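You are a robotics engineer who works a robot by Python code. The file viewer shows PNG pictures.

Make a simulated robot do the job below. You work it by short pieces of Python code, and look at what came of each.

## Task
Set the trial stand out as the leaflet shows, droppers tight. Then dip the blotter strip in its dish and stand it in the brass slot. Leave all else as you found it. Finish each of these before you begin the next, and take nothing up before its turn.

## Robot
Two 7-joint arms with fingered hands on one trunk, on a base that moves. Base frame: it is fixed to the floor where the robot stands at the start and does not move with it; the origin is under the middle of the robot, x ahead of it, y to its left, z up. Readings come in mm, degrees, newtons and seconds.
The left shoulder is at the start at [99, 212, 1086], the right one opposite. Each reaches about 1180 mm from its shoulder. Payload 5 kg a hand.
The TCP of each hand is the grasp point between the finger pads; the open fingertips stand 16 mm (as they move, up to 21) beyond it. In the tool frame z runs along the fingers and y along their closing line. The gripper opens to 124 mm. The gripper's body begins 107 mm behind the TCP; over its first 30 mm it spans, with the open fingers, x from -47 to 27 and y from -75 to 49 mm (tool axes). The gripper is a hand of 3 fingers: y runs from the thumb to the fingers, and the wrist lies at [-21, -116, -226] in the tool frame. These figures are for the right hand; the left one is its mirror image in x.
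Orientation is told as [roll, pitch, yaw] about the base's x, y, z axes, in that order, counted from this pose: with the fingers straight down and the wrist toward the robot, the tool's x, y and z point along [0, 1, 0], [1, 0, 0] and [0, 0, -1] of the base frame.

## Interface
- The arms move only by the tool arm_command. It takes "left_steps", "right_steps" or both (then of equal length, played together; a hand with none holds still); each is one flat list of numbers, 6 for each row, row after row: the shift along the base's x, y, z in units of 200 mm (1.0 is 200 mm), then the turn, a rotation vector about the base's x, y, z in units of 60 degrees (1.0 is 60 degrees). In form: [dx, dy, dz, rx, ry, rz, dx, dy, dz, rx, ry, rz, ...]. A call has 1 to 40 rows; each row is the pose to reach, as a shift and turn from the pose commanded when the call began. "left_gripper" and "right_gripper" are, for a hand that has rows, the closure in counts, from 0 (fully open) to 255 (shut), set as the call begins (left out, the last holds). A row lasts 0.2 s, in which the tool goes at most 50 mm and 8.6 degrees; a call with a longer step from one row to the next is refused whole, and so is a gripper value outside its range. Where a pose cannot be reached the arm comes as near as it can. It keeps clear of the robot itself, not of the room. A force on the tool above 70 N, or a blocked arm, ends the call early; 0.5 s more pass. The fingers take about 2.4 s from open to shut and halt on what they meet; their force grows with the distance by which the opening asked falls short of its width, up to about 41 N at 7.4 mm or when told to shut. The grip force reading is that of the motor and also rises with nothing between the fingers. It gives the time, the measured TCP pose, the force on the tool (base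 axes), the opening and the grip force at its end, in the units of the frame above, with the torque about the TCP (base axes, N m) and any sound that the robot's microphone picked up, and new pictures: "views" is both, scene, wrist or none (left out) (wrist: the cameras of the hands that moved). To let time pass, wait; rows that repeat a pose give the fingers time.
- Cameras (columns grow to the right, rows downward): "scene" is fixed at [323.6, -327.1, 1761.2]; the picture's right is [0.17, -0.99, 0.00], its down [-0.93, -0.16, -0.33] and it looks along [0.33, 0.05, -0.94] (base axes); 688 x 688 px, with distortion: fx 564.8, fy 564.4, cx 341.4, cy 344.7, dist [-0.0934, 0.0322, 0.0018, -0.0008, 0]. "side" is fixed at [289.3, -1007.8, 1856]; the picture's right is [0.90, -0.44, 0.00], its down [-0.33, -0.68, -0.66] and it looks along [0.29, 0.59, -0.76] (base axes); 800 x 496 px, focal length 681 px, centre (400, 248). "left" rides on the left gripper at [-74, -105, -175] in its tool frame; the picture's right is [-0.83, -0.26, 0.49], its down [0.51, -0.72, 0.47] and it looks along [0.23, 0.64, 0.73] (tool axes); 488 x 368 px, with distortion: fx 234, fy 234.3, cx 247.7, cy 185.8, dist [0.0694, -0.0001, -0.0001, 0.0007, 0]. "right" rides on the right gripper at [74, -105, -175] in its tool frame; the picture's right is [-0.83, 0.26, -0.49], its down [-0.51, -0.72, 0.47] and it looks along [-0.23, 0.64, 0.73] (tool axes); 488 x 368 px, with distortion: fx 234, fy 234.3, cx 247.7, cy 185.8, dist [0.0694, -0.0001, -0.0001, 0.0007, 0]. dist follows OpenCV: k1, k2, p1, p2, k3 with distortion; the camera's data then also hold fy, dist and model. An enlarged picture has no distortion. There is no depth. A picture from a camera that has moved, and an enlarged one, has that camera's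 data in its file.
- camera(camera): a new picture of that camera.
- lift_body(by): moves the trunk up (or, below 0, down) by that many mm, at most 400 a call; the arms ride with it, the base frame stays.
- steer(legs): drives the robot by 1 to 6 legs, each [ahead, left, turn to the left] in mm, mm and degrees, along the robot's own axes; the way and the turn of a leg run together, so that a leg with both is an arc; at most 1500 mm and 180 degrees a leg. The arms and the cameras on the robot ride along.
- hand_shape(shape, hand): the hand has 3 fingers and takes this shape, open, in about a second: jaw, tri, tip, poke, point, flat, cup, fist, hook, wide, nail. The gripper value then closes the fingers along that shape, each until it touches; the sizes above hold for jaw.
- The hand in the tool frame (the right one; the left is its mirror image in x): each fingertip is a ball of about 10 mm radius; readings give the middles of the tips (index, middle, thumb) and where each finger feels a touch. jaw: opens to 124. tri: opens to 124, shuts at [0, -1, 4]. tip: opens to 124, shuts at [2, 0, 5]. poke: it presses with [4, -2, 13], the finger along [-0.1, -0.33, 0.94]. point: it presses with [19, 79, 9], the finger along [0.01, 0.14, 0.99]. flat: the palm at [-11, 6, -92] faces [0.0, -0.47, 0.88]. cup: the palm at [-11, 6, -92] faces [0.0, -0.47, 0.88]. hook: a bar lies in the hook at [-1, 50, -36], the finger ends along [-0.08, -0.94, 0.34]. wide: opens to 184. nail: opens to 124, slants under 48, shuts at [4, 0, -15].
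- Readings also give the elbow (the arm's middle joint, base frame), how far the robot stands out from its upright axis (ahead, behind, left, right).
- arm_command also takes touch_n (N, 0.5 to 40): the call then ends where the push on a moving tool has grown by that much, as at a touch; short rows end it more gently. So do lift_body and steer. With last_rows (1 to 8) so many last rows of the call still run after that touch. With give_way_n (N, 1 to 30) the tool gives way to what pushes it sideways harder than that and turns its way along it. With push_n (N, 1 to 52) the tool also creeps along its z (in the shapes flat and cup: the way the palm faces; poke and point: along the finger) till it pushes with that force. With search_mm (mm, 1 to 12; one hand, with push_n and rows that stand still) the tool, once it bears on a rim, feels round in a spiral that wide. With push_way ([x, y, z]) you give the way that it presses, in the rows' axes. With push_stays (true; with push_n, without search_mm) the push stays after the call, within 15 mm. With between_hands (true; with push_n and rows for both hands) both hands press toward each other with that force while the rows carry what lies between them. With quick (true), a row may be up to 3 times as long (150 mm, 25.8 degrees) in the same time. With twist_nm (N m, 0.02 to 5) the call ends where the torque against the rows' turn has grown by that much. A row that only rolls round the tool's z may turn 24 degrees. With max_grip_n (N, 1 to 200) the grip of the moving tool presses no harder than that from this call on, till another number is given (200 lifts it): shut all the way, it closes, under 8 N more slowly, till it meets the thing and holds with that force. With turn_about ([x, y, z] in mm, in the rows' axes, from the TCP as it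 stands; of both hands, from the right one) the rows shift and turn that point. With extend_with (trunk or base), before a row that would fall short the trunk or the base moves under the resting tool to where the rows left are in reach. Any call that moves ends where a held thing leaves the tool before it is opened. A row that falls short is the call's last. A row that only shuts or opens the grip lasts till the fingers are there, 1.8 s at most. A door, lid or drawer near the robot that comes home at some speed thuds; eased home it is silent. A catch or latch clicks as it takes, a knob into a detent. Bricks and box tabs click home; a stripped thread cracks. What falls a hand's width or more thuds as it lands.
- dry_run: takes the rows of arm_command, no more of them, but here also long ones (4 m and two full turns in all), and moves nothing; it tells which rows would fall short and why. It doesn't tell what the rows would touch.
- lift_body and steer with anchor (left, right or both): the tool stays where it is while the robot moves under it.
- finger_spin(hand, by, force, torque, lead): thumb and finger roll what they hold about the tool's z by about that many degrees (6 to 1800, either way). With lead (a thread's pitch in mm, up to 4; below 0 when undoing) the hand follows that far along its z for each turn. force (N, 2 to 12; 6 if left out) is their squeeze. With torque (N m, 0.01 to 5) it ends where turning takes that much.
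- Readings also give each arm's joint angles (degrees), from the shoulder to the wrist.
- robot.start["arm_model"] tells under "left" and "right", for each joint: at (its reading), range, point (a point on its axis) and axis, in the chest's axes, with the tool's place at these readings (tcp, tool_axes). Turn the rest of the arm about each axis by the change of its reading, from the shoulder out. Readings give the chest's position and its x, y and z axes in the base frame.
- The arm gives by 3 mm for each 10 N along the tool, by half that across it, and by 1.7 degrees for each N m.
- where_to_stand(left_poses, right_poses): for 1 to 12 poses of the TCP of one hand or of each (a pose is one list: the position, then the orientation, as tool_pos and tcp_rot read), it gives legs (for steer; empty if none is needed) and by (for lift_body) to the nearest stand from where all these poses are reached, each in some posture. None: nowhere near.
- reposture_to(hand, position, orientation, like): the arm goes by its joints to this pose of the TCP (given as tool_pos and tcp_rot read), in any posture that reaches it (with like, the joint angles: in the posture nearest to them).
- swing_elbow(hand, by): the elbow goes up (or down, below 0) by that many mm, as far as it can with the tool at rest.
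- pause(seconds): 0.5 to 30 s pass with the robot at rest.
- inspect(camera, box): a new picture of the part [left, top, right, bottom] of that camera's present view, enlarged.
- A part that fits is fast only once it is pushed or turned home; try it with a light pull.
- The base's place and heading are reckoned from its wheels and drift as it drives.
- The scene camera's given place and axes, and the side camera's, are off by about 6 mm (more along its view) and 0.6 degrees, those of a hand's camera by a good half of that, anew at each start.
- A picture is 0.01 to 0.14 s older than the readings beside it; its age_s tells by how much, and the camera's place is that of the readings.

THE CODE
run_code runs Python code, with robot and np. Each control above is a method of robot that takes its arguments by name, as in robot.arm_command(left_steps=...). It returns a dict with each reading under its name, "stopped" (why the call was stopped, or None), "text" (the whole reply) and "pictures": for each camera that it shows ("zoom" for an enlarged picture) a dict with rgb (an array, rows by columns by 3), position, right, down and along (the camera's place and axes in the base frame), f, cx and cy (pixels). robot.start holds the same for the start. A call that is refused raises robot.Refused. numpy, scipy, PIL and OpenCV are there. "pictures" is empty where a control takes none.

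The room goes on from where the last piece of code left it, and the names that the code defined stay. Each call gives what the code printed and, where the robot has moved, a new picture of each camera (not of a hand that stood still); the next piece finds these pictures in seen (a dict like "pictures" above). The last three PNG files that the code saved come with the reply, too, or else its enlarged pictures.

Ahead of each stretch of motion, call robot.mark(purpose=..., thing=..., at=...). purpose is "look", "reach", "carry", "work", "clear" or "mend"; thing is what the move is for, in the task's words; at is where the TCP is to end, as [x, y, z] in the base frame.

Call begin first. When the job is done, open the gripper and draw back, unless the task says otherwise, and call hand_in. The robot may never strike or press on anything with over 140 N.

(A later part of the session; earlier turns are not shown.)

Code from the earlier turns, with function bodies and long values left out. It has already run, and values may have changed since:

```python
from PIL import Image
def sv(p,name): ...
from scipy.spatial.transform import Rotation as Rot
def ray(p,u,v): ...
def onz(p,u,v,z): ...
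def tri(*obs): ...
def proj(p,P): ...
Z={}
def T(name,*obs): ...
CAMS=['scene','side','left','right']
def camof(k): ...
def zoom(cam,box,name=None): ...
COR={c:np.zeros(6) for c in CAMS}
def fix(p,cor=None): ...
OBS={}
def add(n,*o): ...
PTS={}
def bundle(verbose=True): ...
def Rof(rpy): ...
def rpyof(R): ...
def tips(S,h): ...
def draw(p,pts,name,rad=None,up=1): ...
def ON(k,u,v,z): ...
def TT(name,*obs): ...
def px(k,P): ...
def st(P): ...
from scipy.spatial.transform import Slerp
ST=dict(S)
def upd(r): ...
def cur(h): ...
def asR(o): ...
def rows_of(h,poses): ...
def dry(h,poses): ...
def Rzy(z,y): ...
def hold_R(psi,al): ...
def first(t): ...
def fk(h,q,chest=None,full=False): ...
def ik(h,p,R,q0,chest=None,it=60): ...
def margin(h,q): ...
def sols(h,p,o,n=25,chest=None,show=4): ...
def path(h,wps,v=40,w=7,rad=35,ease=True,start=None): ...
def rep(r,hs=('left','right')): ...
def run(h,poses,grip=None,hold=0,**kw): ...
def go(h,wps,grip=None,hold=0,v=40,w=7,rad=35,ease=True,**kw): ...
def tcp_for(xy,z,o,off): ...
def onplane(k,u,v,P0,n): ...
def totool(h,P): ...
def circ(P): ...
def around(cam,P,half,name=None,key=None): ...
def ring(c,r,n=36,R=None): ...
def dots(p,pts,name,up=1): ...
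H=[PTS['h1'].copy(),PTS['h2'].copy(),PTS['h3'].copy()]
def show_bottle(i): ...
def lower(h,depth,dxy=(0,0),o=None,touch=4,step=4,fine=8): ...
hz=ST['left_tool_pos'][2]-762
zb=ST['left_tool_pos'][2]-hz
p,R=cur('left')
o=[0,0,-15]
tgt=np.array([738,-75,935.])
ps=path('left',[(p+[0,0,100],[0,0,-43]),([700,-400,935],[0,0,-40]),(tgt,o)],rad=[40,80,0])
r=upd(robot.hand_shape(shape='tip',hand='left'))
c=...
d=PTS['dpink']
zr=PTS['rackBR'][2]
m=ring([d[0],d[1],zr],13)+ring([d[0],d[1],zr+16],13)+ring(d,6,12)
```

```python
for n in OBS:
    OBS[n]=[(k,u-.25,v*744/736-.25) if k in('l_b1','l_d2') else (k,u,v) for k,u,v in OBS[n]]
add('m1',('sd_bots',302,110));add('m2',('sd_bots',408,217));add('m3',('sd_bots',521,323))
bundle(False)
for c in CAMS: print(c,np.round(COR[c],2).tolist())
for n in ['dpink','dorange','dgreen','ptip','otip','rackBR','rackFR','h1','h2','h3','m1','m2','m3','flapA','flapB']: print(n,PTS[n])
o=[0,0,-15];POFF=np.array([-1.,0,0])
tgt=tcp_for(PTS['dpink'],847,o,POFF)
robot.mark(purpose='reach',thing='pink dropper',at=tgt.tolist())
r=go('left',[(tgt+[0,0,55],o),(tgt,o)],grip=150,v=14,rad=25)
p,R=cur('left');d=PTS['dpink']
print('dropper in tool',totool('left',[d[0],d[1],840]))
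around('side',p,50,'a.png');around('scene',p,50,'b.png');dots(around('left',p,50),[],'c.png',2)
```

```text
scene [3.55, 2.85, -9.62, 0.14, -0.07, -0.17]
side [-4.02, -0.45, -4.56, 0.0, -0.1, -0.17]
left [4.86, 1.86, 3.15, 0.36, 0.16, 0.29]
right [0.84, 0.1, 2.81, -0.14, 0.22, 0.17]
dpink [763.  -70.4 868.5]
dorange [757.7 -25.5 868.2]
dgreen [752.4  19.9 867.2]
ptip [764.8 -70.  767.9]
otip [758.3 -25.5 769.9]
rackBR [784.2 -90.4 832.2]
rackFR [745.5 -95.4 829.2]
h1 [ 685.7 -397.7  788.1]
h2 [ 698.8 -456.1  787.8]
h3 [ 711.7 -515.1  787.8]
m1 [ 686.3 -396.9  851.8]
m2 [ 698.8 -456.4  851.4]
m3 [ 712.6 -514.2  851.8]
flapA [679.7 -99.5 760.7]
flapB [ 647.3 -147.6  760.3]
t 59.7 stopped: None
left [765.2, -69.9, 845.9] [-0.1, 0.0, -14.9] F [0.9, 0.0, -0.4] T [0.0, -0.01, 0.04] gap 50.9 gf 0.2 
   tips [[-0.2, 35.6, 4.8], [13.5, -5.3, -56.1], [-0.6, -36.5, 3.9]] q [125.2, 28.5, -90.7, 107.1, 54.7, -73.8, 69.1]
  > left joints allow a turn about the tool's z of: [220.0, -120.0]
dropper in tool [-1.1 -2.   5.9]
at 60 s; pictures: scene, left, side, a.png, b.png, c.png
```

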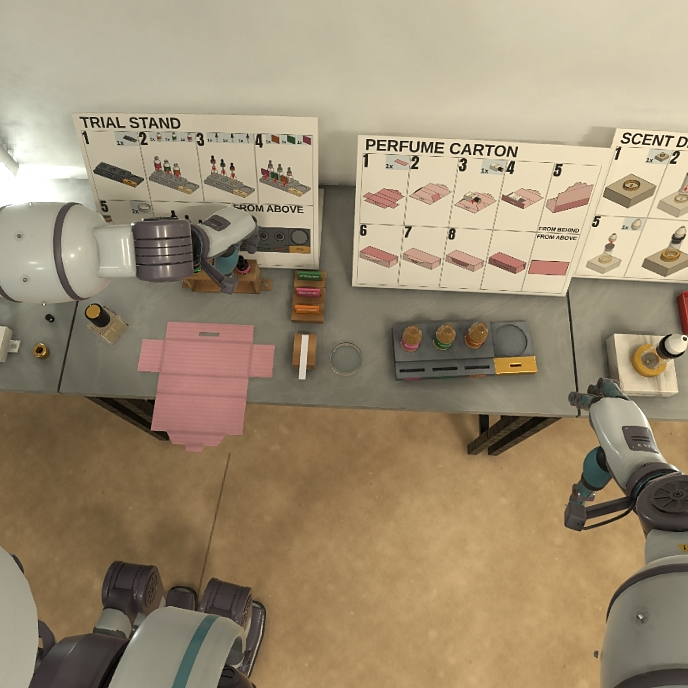

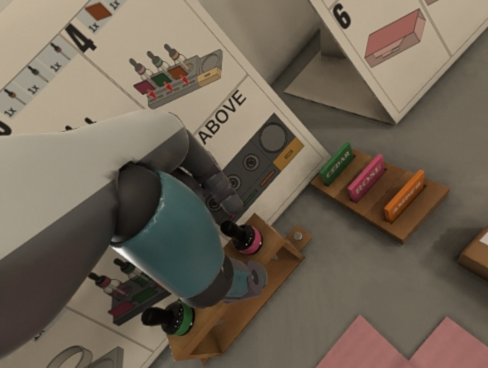

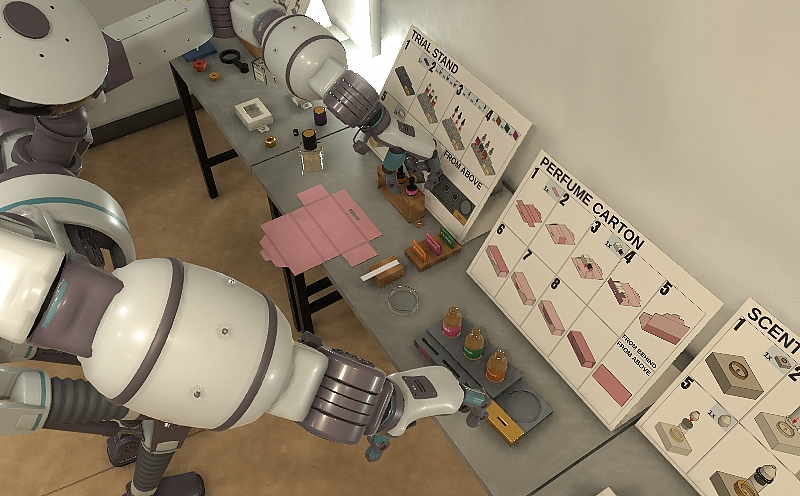

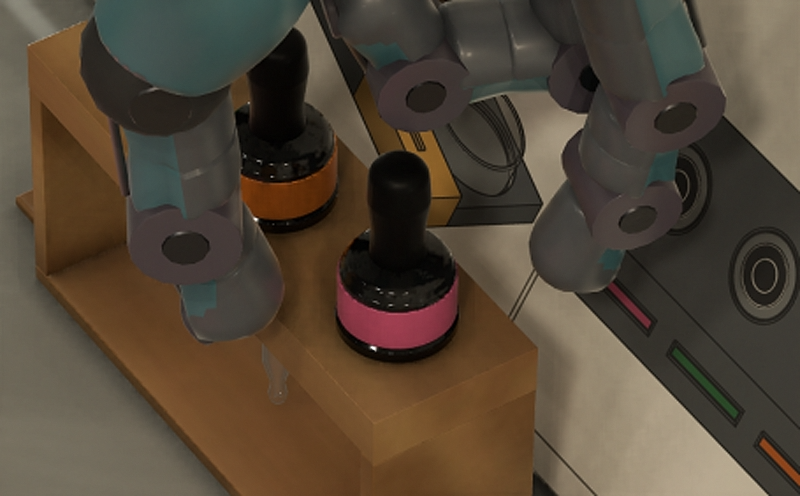

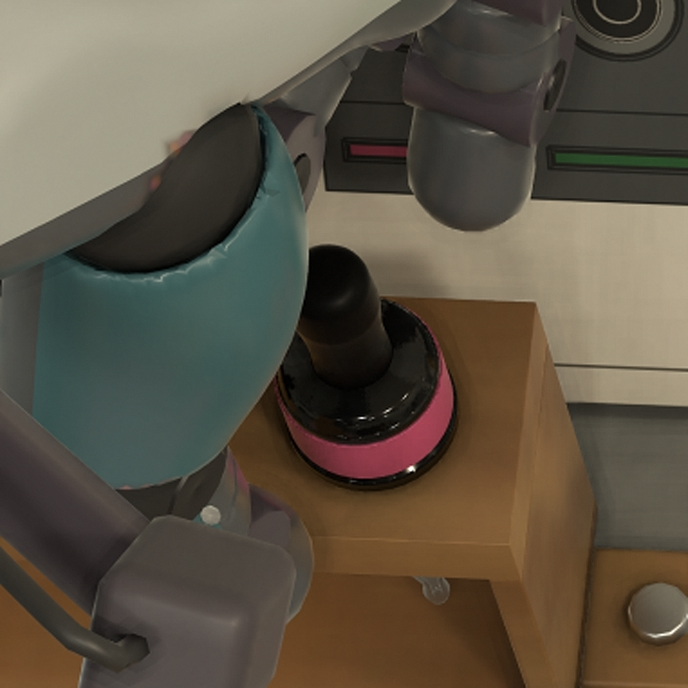

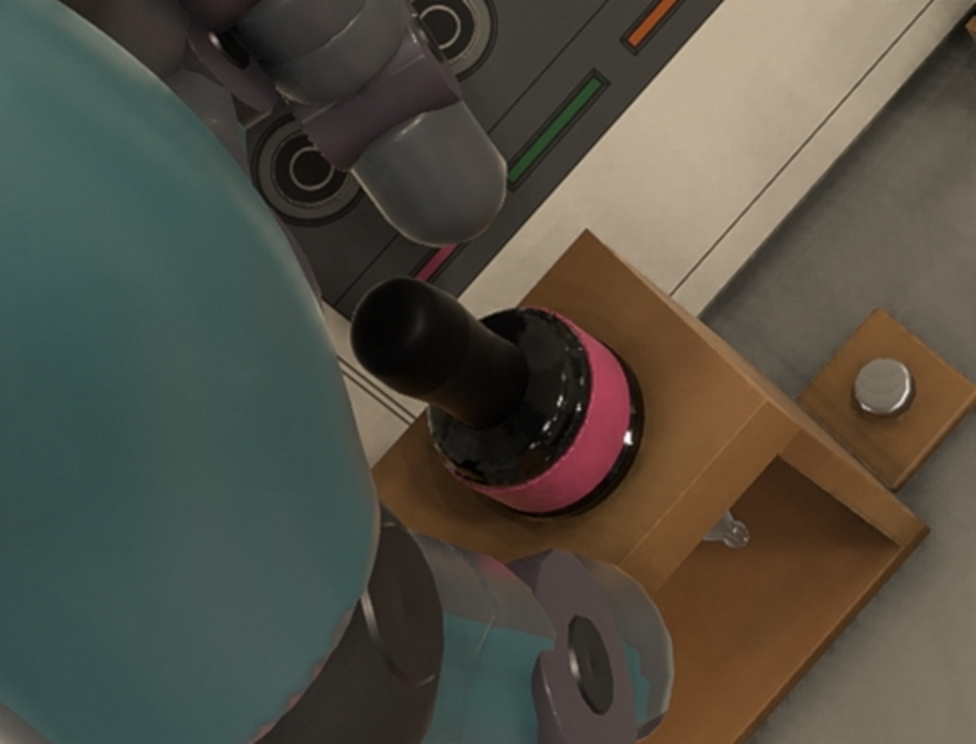

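```python
p,R=cur('left')
t=p+R@np.array([-.6,-1.7,1.5])
r=run('left',[(t,o),(t,o)],grip=255,max_grip_n=9,hold=4)
if ST['left_finger_gap']>28: r=run('left',[cur('left')])
p,R=cur('left');tl=tips(ST,'left')
draw(around('side',p,50),tl,'a.png',9);draw(around('scene',p,50),tl,'b.png',9);draw(around('left',p,50),tl,'c.png',9,up=2)
```

```text
t 61.3 stopped: None
left [762.9, -68.5, 846.6] [-0.1, 0.0, -14.9] F [0.7, 0.5, 0.2] T [-0.01, -0.02, -0.01] gap 20.0 gf 9.6 
   tips [[-2.4, 19.2, 4.6], [13.3, -4.7, -58.3], [0.0, -21.1, 3.6]] q [125.2, 28.5, -90.7, 107.4, 54.6, -73.9, 69.3]
  > left_mean force: [0.0, -0.05, 0.0]
  > left_touch: [[-1.3, 11.2, 5.0], -, [-0.1, -11.8, 4.6]]
  > right_mean force: [0.0, -0.16, -0.21]
  > left joints allow a turn about the tool's z of: [220.0, -120.0]
at 61 s; pictures: scene, left, side, a.png, b.png, c.png
```

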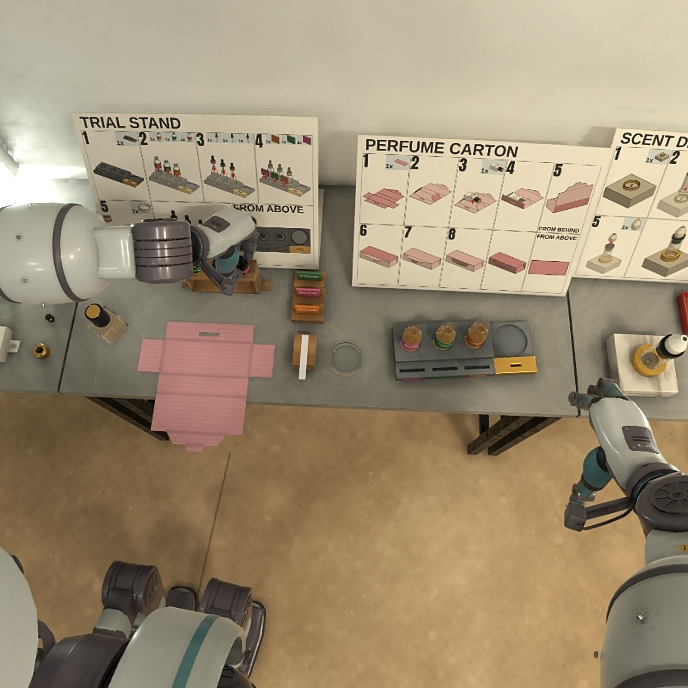

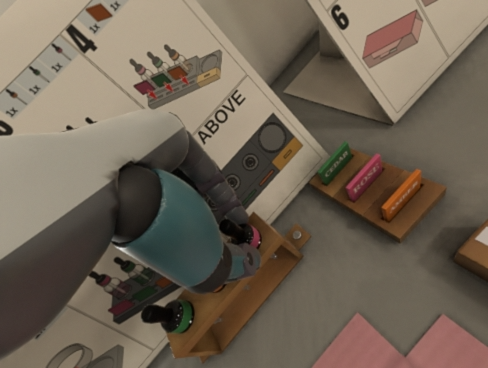

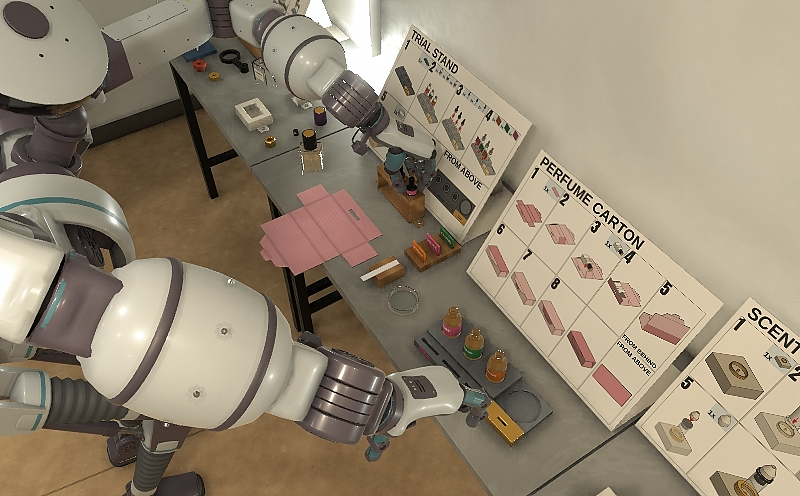

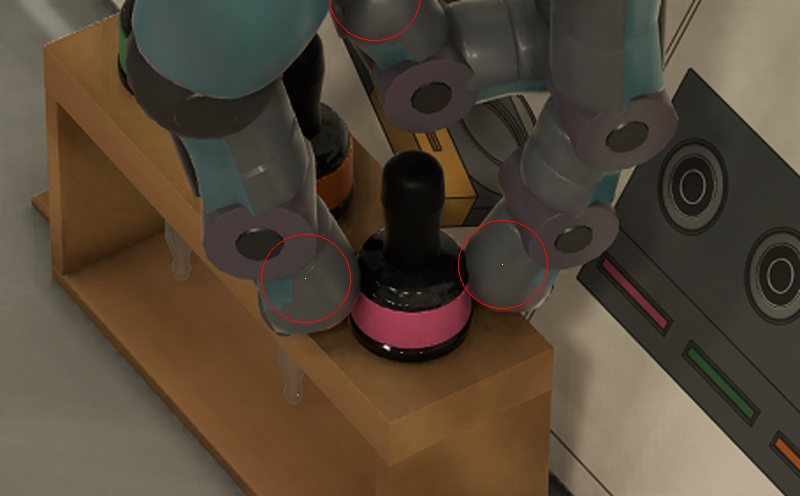

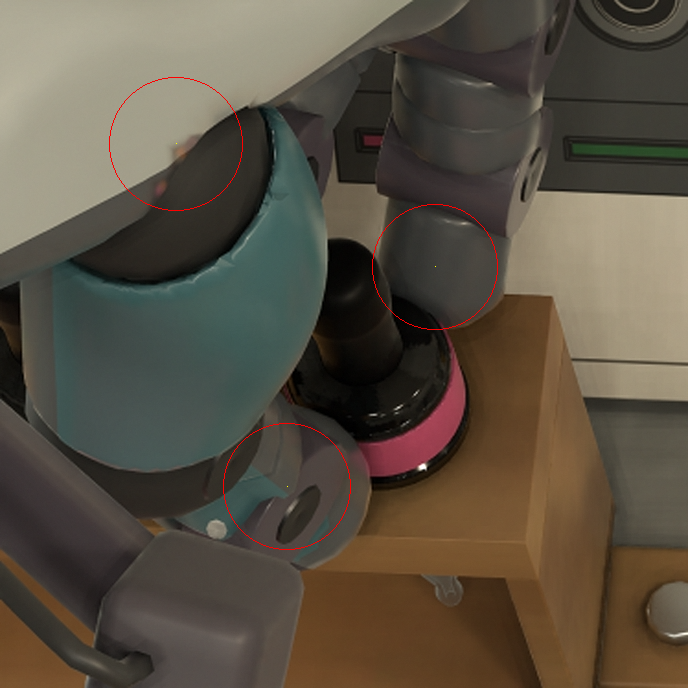

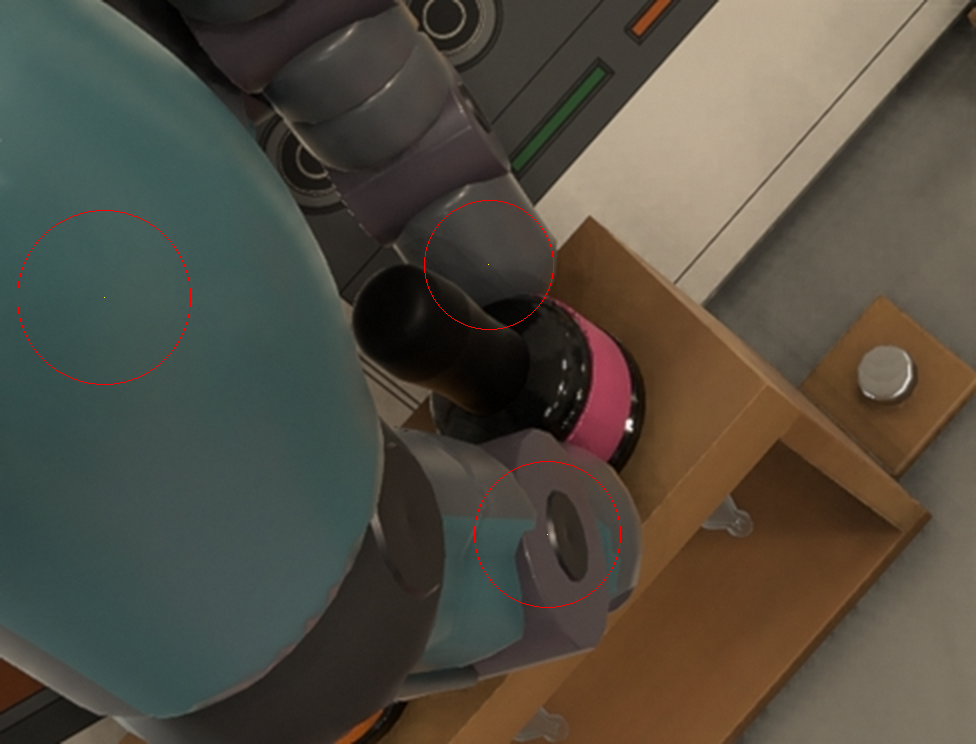

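```python
CMD={h:cur(h) for h in('left','right')}
CMD['left']=(np.array([762.9,-69.2,845.3]),Rof([-.1,0,-14.9]))
def meas(h): return np.array(ST[h+'_tool_pos'],float),Rof(ST[h+'_tcp_rot'])
def cur(h): return CMD[h][0].copy(),CMD[h][1].copy()
def sync(h,k=1.):
    (p,R),(pm,Rm)=CMD[h],meas(h)
    CMD[h]=(p+k*(pm-p),Rot.from_rotvec(k*Rot.from_matrix(Rm@R.T).as_rotvec()).as_matrix()@R)
def run2(P,grips={},**kw):
    n=max(len(v) for v in P.values());a={}
    for h,ps in P.items():
        P[h]=list(ps)+[ps[-1]]*(n-len(ps));a[h+'_steps']=rows_of(h,P[h])
        if grips.get(h) is not None: a[h+'_gripper']=int(grips[h])
    r=upd(robot.arm_command(**a,**kw));rep(r,tuple(P))
    for h,ps in P.items():
        CMD[h]=(np.array(ps[-1][0],float),asR(ps[-1][1]))
        d=np.linalg.norm(meas(h)[0]-CMD[h][0]);F=np.linalg.norm(ST[h+'_wrist_force'])
        if r['stopped'] or d>5 or 'push_n' in kw or 'give_way_n' in kw: sync(h,1)
        elif F<2.5: sync(h,.3)
        print('   est',h,CMD[h][0])
    return r
def run(h,poses,grip=None,hold=0,**kw): return run2({h:list(poses)+[poses[-1]]*hold},{h:grip},**kw)
M=[PTS['m1'].copy(),PTS['m2'].copy(),PTS['m3'].copy()]
p,R=cur('left');dz=p[2]-830.5;print('tcp over collar base',dz)
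DOFF=np.array([-1.,-.4,0]);o=[0,0,-45]
tgt=tcp_for(M[0],852+62+dz+6,o,DOFF)
ps=path('left',[(p+[0,0,78],R)],v=16,ease=False)
ps+=path('left',[(p+[-8,-25,112],[0,0,-17]),(tgt+[5,45,25],[0,0,-42]),(tgt,o)],rad=[25,30,0],start=ps[-1])
print(len(ps),first(dry('left',ps+[(tgt-[0,0,80],o)])['text']))
robot.mark(purpose='carry',thing='pink dropper',at=(tgt-[0,0,75]).tolist())
r=run('left',ps)
def show_drop(i,tag):
    c=M[i]+[0,0,38]
    around('side',c,75,'a.png','sd_'+tag);dots(around('right',c,75,None,'r_'+tag),[],'b.png',2);dots(around('left',c-[0,0,5],50,None,'l_'+tag),[],'c.png',2)
show_drop(0,'dp1')
```

```text
tcp over collar base 14.799999999999955
16 every row is in reach
t 65.2 stopped: None
left [688.2, -395.9, 939.6] [0.2, -0.3, -45.5] F [0.1, -0.2, 0.6] T [-0.01, -0.02, -0.02] gap 18.7 gf 9.0 
   tips [[-1.7, 17.9, 4.5], [13.5, -3.8, -70.2], [-0.5, -19.8, 4.6]] q [133.3, -4.2, -88.5, 83.6, 70.0, -65.2, 48.1]
  > left_touch: [[-1.5, 11.5, 5.1], -, [-1.0, -11.7, 3.6]]
  > left joints allow a turn about the tool's z of: [100.0, -80.0]
   est left [ 687.6 -396.3  936.2]
at 65 s; pictures: scene, left, side, a.png, b.png, c.png
```

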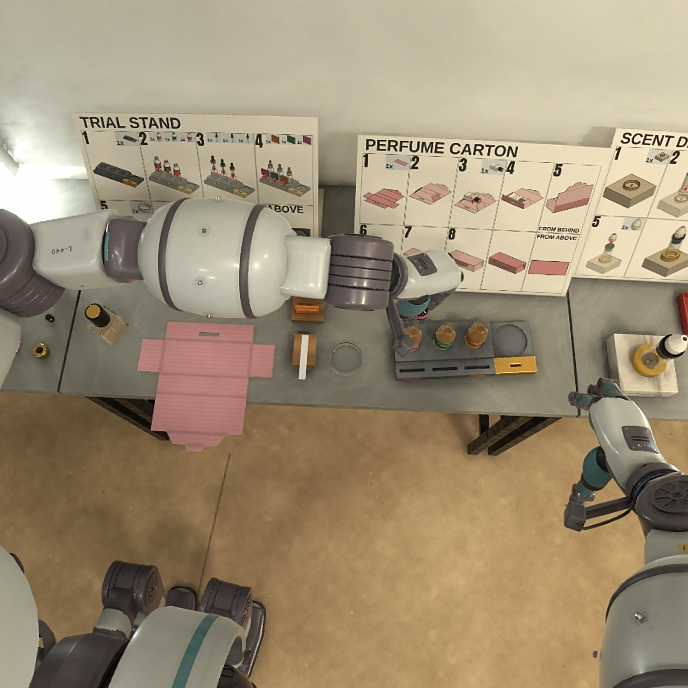

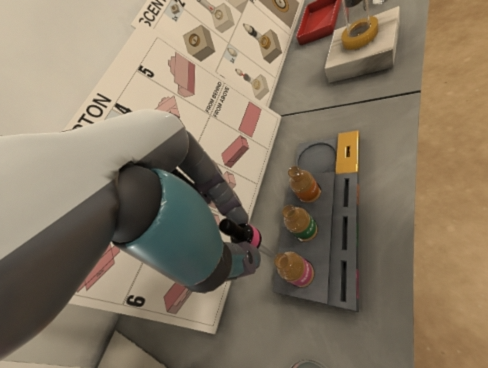

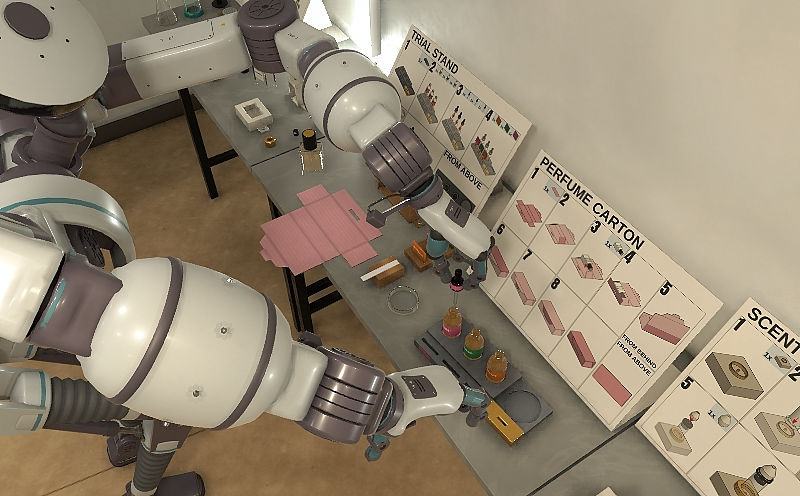

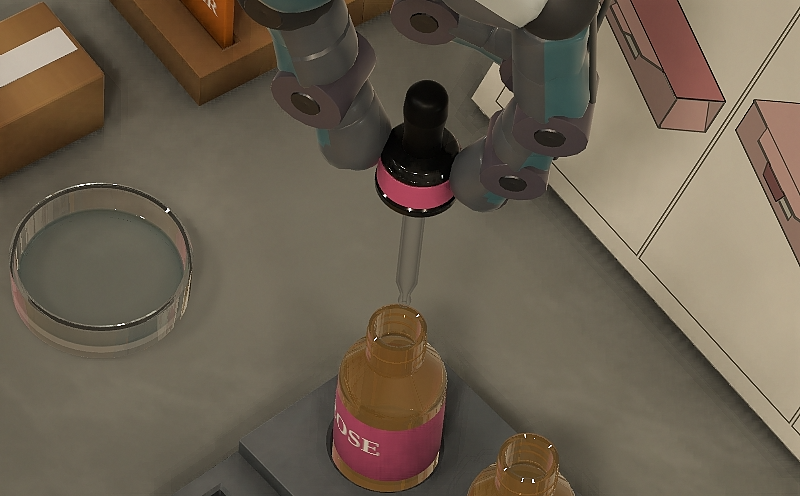

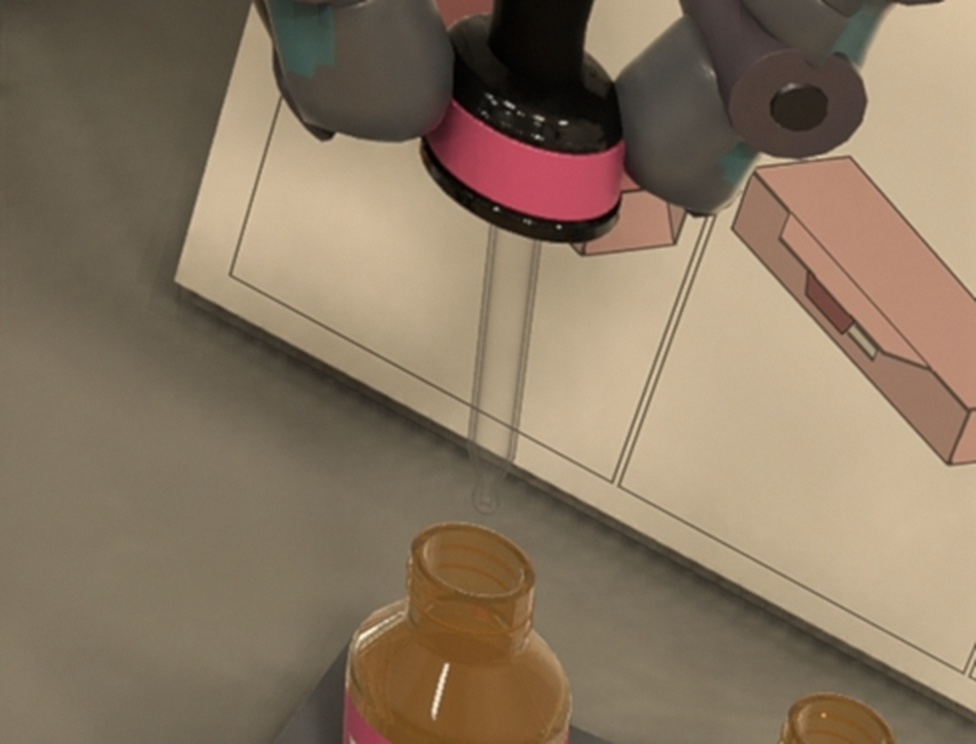

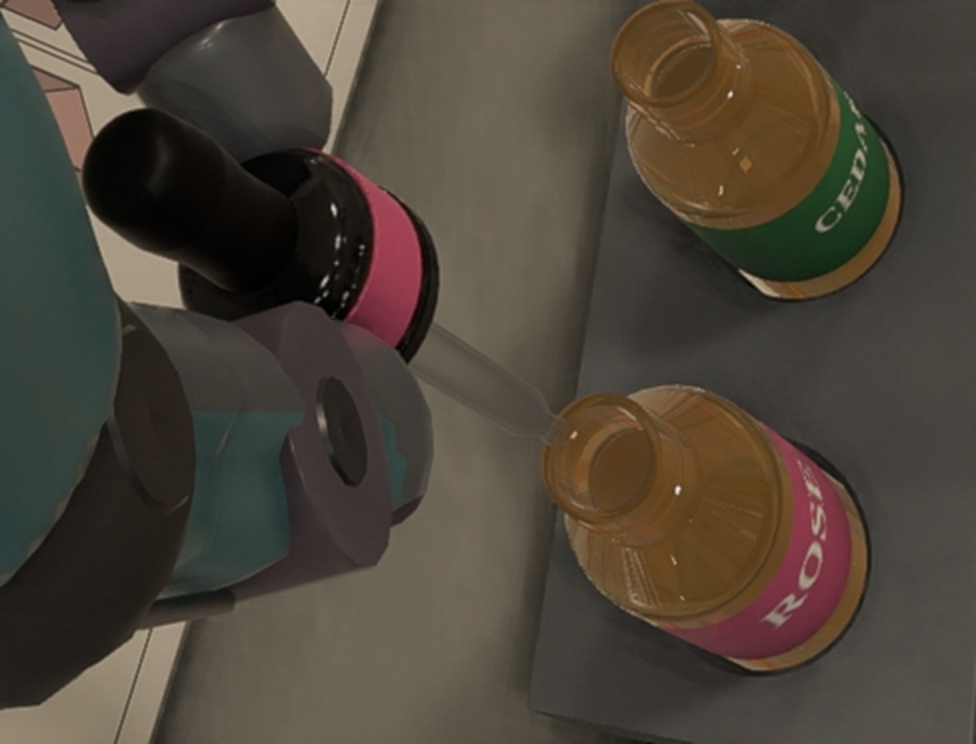

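```python
tip=TT('tip',('sd_dp1',404,300),('r_dp1',485/2,501/2),('l_dp1',560/2,432/2))
bulb=TT('bulb',('sd_dp1',427,100),('l_dp1',143/2,168/2))
mo=TT('mouth',('sd_dp1',398,329),('r_dp1',472/2,562/2),('l_dp1',601/2,458/2))
col=TT('collar',('sd_dp1',415,184),('r_dp1',519/2,186/2))
print(meas('left')[0],tips(ST,'left'))
```

```text
tip [ 687.6 -396.6  863.3] [0.5 1.2 1.7]
bulb [ 688.7 -396.8  960. ] [0.3 0.3]
mouth [ 686.7 -396.5  850. ] [0.7 1.3 1.3]
collar [ 686.7 -398.5  923.9] [0.2 0.2]
[ 688.2 -395.9  939.6] [[ 699.6 -409.9  935.2]
 [ 694.7 -383.6 1009.8]
 [ 674.  -382.1  934.9]]
at 65 s; pictures: none, as the robot has not moved
```

```python
p,R=cur('left');o=[0,0,-45]
dxy=np.array([-1.1,0.3,0])
r=run('left',[(p+dxy+[0,0,-d],R) for d in (5,14,26,40,52,61,66)])
print('collar base ~',meas('left')[0][2]-15)
c=M[0]+[0,0,5]
around('side',c,45,'a.png','sd_dp2');dots(around('right',c,45,None,'r_dp2'),[],'b.png',2);dots(around('left',c,40,None,'l_dp2'),[],'c.png',2)
```

```text
t 67.0 stopped: None
left [686.5, -396.9, 870.8] [0.2, -0.3, -45.5] F [0.2, 0.4, 0.7] T [0.0, -0.02, 0.01] gap 20.0 gf 9.5 
   tips [[-1.7, 17.9, 4.5], [13.1, -2.7, -70.9], [-0.7, -19.5, 3.0]] q [128.8, -4.1, -91.9, 84.7, 64.6, -62.3, 50.8]
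  > left_touch: [[-2.7, 10.4, 5.3], -, [-1.9, -12.2, 4.0]]
  > left joints allow a turn about the tool's z of: [100.0, -80.0]
   est left [ 686.5 -396.3  870.4]
collar base ~ 855.8
at 67 s; pictures: scene, left, side, a.png, b.png, c.png
```

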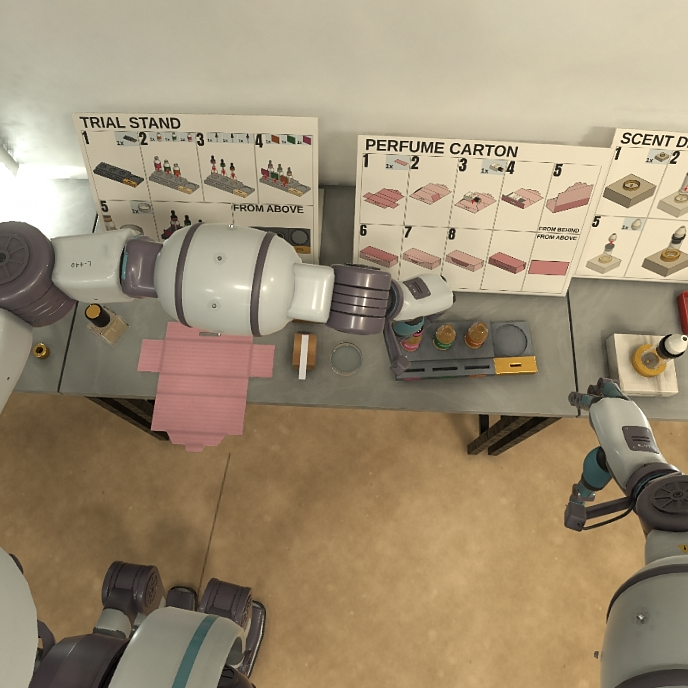

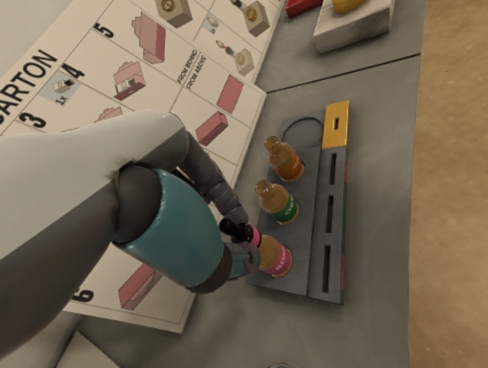

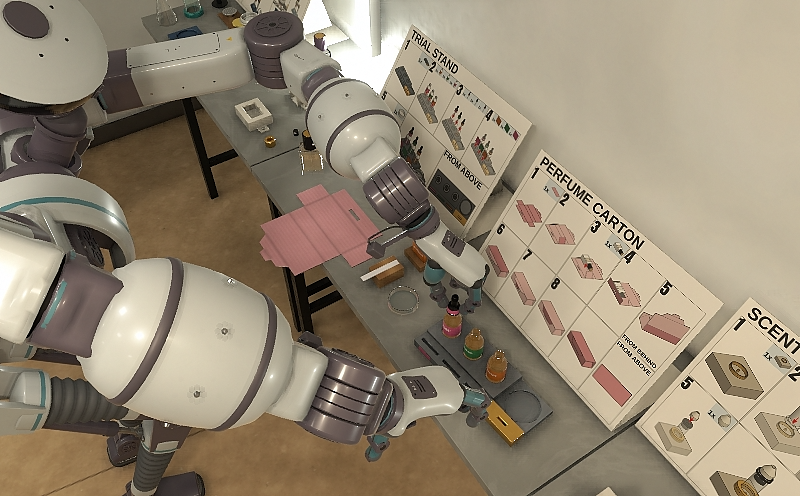

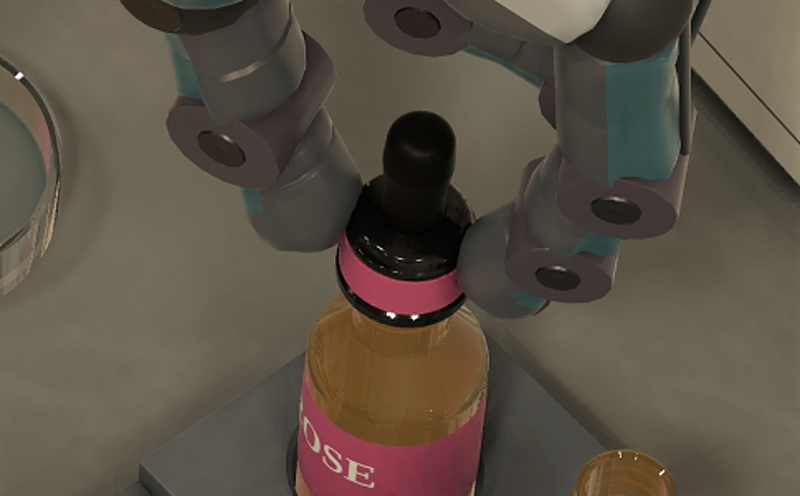

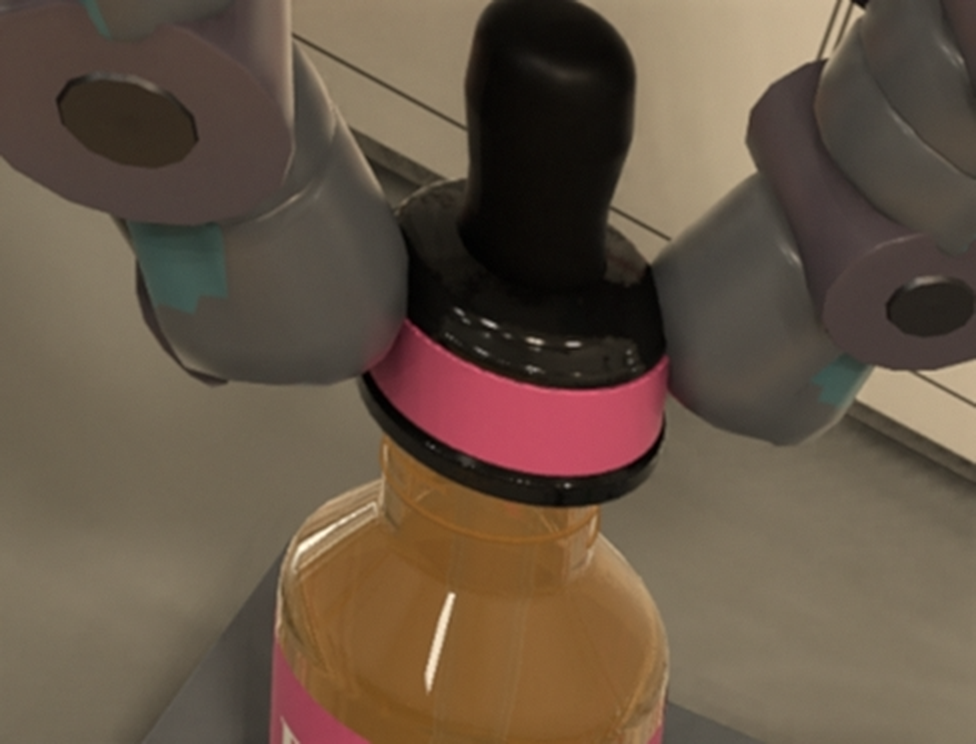

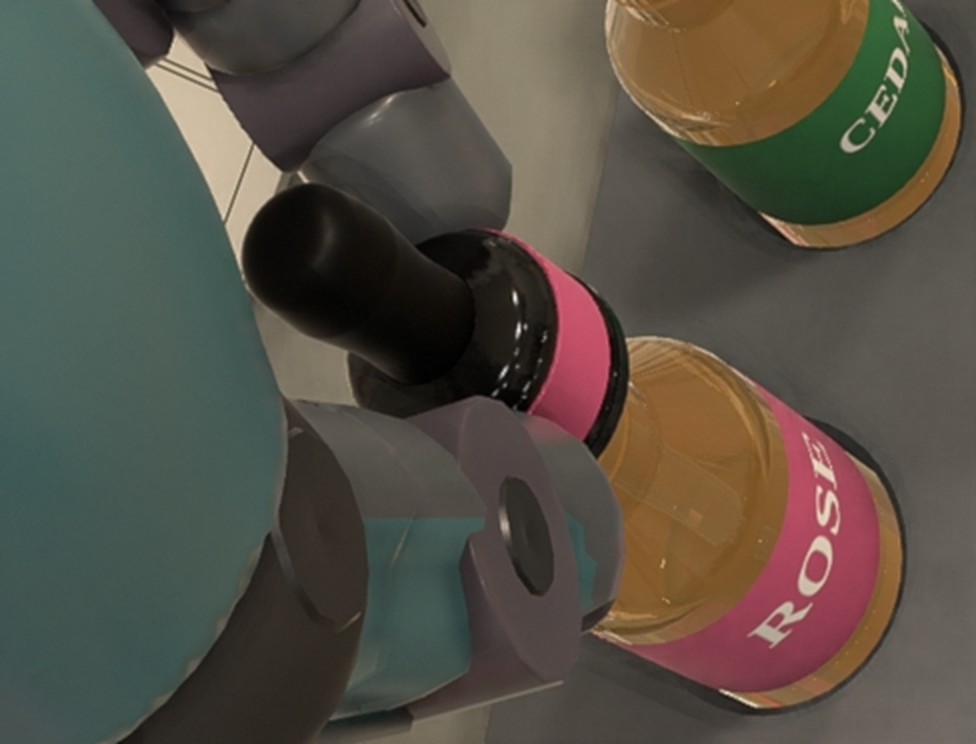

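```python
p,R=cur('left')
r=run('left',[(p+[0.3,0.7,-d],R) for d in (2,4,6,8,10,12,14,16,18)],touch_n=2.5)
print('collar base ~',meas('left')[0][2]-15)
c=M[0]+[0,0,5]
around('side',c,45,'a.png','sd_dp2');dots(around('right',c,45,None,'r_dp2'),[],'b.png',2)
```

```text
t 69.4 stopped: stopped in row 9 (left hand): the force on the tool changed by as much as was asked; the commanded pose now lies on the row's line, as far along as the tool got
left [686.8, -393.8, 857.0] [0.2, -0.3, -45.5] F [-0.5, 0.1, 1.2] T [-0.05, -0.03, -0.02] gap 20.1 gf 8.8 
   tips [[-1.7, 17.9, 4.5], [13.1, -2.7, -70.9], [-1.6, -20.6, 3.4]] q [128.5, -4.0, -93.0, 84.8, 64.1, -61.3, 51.3]
  > left_touch: [[-1.7, 11.4, 4.8], -, [-1.5, -12.1, 3.5]]
  > left joints allow a turn about the tool's z of: [100.0, -80.0]
  > stopped in row 9 (left hand): the force on the tool changed by as much as was asked; the commanded pose now lies on the row's line, as far along as the tool got
   est left [ 686.8 -393.8  857. ]
collar base ~ 842.0
at 69 s; pictures: scene, left, side, a.png, b.png
```

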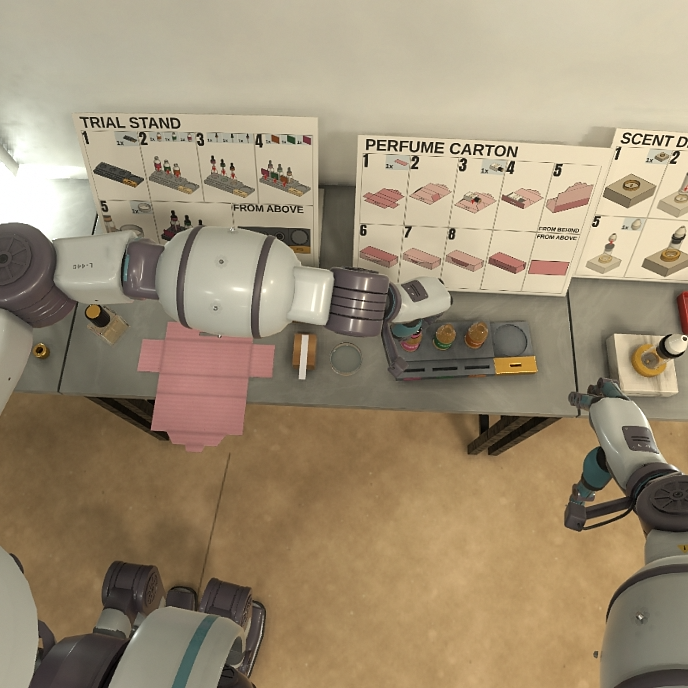

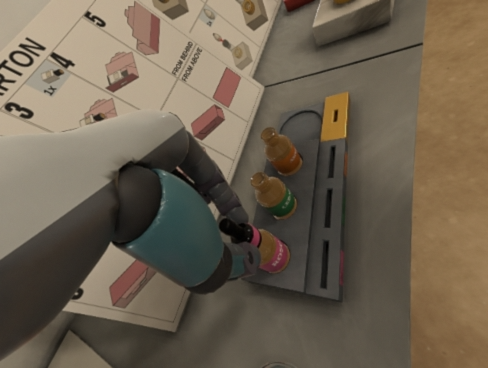

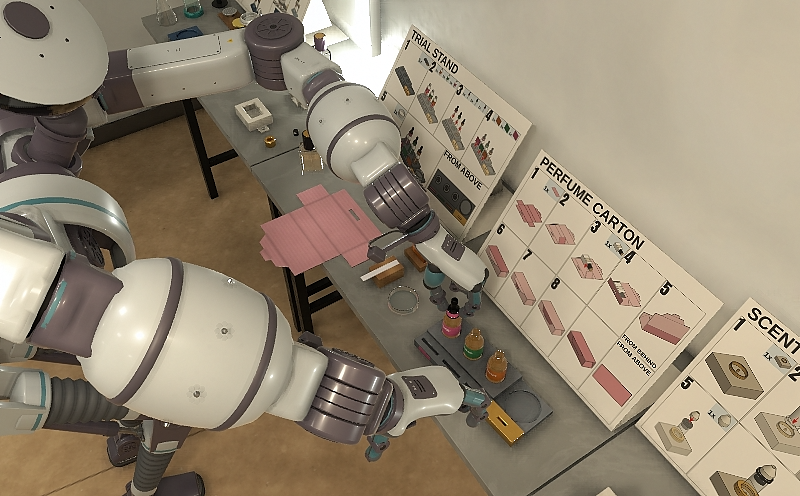

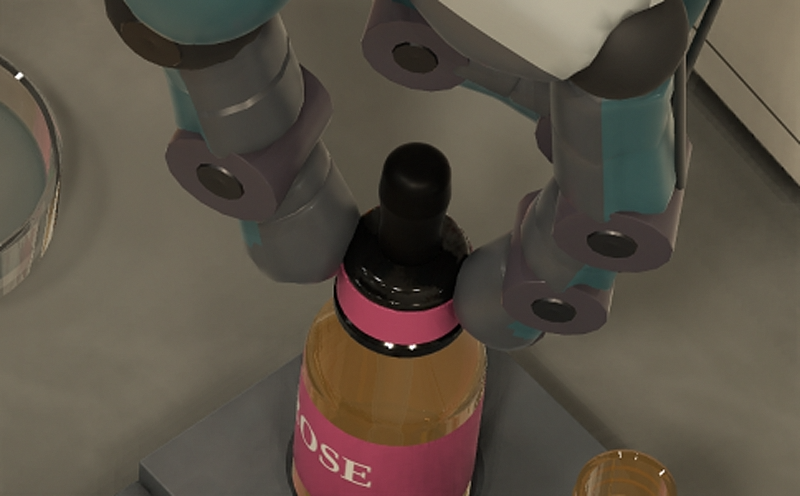

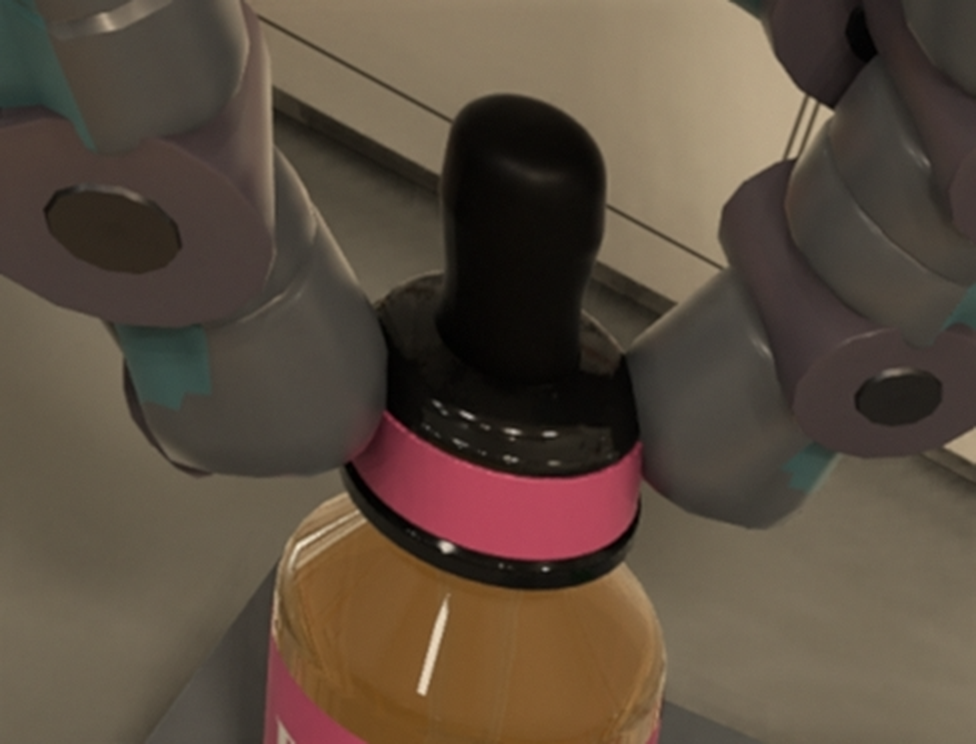

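```python
H=[PTS['h1'].copy(),PTS['h2'].copy(),PTS['h3'].copy()]
def hold_pose(i,psi,al,back=0,front=0,z=809):
    R=hold_R(psi,al);f=np.array([np.cos(np.radians(psi)),np.sin(np.radians(psi)),0])
    c=np.r_[M[i][:2],z]-f*front
    return c-R@np.array([0,0,4.5])-R[:,2]*back,R
for psi,al in [(-10,20),(-20,20),(0,25),(-10,35)]:
    pre=hold_pose(0,psi,al,55);fin=hold_pose(0,psi,al)
    for nm,via in [('direct',[]),('via',[([590,-560,920],Slerp([0,1],Rot.from_matrix([cur('right')[1],pre[1]]))(.55).as_matrix())])]:
        ps=path('right',via+[pre],rad=60)
        print(psi,al,nm,len(ps),first(dry('right',ps+[fin])['text']))
    sols('right',pre[0],pre[1],n=15,show=6)
```

```text
-10 20 direct 19 right hand would fall short: row 11, 12, 13, 14, 15, 16, 17, 18, 19 (row 11: joint 4 at its end (1 is at the shoulder); short by 6.0 mm and 2.0 degrees; another posture of the arm reaches the last pose; with extend_with the robot looks for a place from which the rows are in reach)
-10 20 via 19 every row is in reach
   [  37.   42.  -20.  139.  -33. -102.  145.] m 5 elbow [ 141. -523.  723.]
   [ 35. -22.  15. 139. -44. -56.  91.] m 1 elbow [125. -41. 637.]
   [  64.   64.  -54.  139.  -17. -115.  172.] m 0 elbow [ 228. -627.  883.]
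   [ 35. -23.  16. 139. -43. -55.  90.] m 0 elbow [126. -36. 640.]
   [ 145.   54. -147.  139. -164.  115.   39.] m 0 elbow [ 388. -588. 1150.]
   [ 35. -23.  16. 139. -43. -55.  90.] m 0 elbow [127. -34. 640.]
-20 20 direct 20 right hand would fall short: row 11, 12, 13, 14, 15, 16, 17, 18, 19, 20, 21 (row 11: joint 4 at its end (1 is at the shoulder); short by 19.0 mm and 7.0 degrees; another posture of the arm reaches the last pose; with extend_with the robot looks for a place from which the rows are in reach)
-20 20 via 20 every row is in reach
   [ 36.  10.  -8. 135. 125.  91. -57.] m 9 elbow [ 132. -292.  613.]
   [  45.   38.  -27.  135.  -40. -114.  144.] m 1 elbow [ 192. -492.  707.]
   [ -30.  141.   28.  135. -140.  115.   58.] m 0 elbow [ 463. -497. 1210.]
   [ 36. -23.   9. 135. 118.  60. -75.] m 0 elbow [136. -32. 642.]
   [ 36. -23.  10. 135. 118.  60. -75.] m 0 elbow [136. -31. 642.]
   [ -27.  147.   23.  135.   44. -110. -117.] m 0 elbow [ 478. -460. 1240.]
0 25 direct 18 right hand would fall short: row 13, 14, 15, 16, 17, 18 (row 13: joint 4 at its end (1 is at the shoulder); short by 19.0 mm and 7.0 degrees; another posture of the arm reaches the last pose; with extend_with the robot looks for a place from which the rows are in reach)
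0 25 via 18 every row is in reach
   [ 32.  47. -11. 142. 160.  94. -39.] m 2 elbow [ 110. -558.  754.]
   [ 34.  -6.  15. 142. -27. -69.  88.] m 2 elbow [ 115. -170.  608.]
   [ 39. -20.  23. 142. -24. -62.  72.] m 2 elbow [154. -58. 634.]
   [ 40. -22.  24. 142. -24. -62.  70.] m 1 elbow [159. -46. 639.]
   [ 40. -22.  24. 142. -24. -62.  70.] m 1 elbow [160. -44. 640.]
   [ 40. -22.  24. 142. -24. -62.  69.] m 1 elbow [160. -44. 640.]
-10 35 direct 18 right hand would fall short: row 12, 13, 14, 15, 16, 17, 18 (row 12: joint 4 at its end (1 is at the shoulder); short by 20.0 mm and 7.0 degrees; another posture of the arm reaches the last pose; with extend_with the robot looks for a place from which the rows are in reach)
-10 35 via 18 every row is in reach
   [ 43.  29. -10. 139. 152. 110. -62.] m 5 elbow [ 187. -436.  671.]
   [ 146.   62. -135.  139. -151.  109.   19.] m 5 elbow [ 341. -621. 1146.]
   [ 144.   63. -133.  139.   28. -110. -162.] m 5 elbow [ 338. -623. 1138.]
   [ 46. -22.  17. 139. -46. -75.  74.] m 1 elbow [212. -38. 652.]
   [ 46. -23.  17. 139. -46. -75.  74.] m 0 elbow [212. -37. 653.]
   [ -55.  112.   69.  139.   22. -114. -172.] m 0 elbow [ 312. -640. 1069.]
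at 69 s; pictures: scene, side
```

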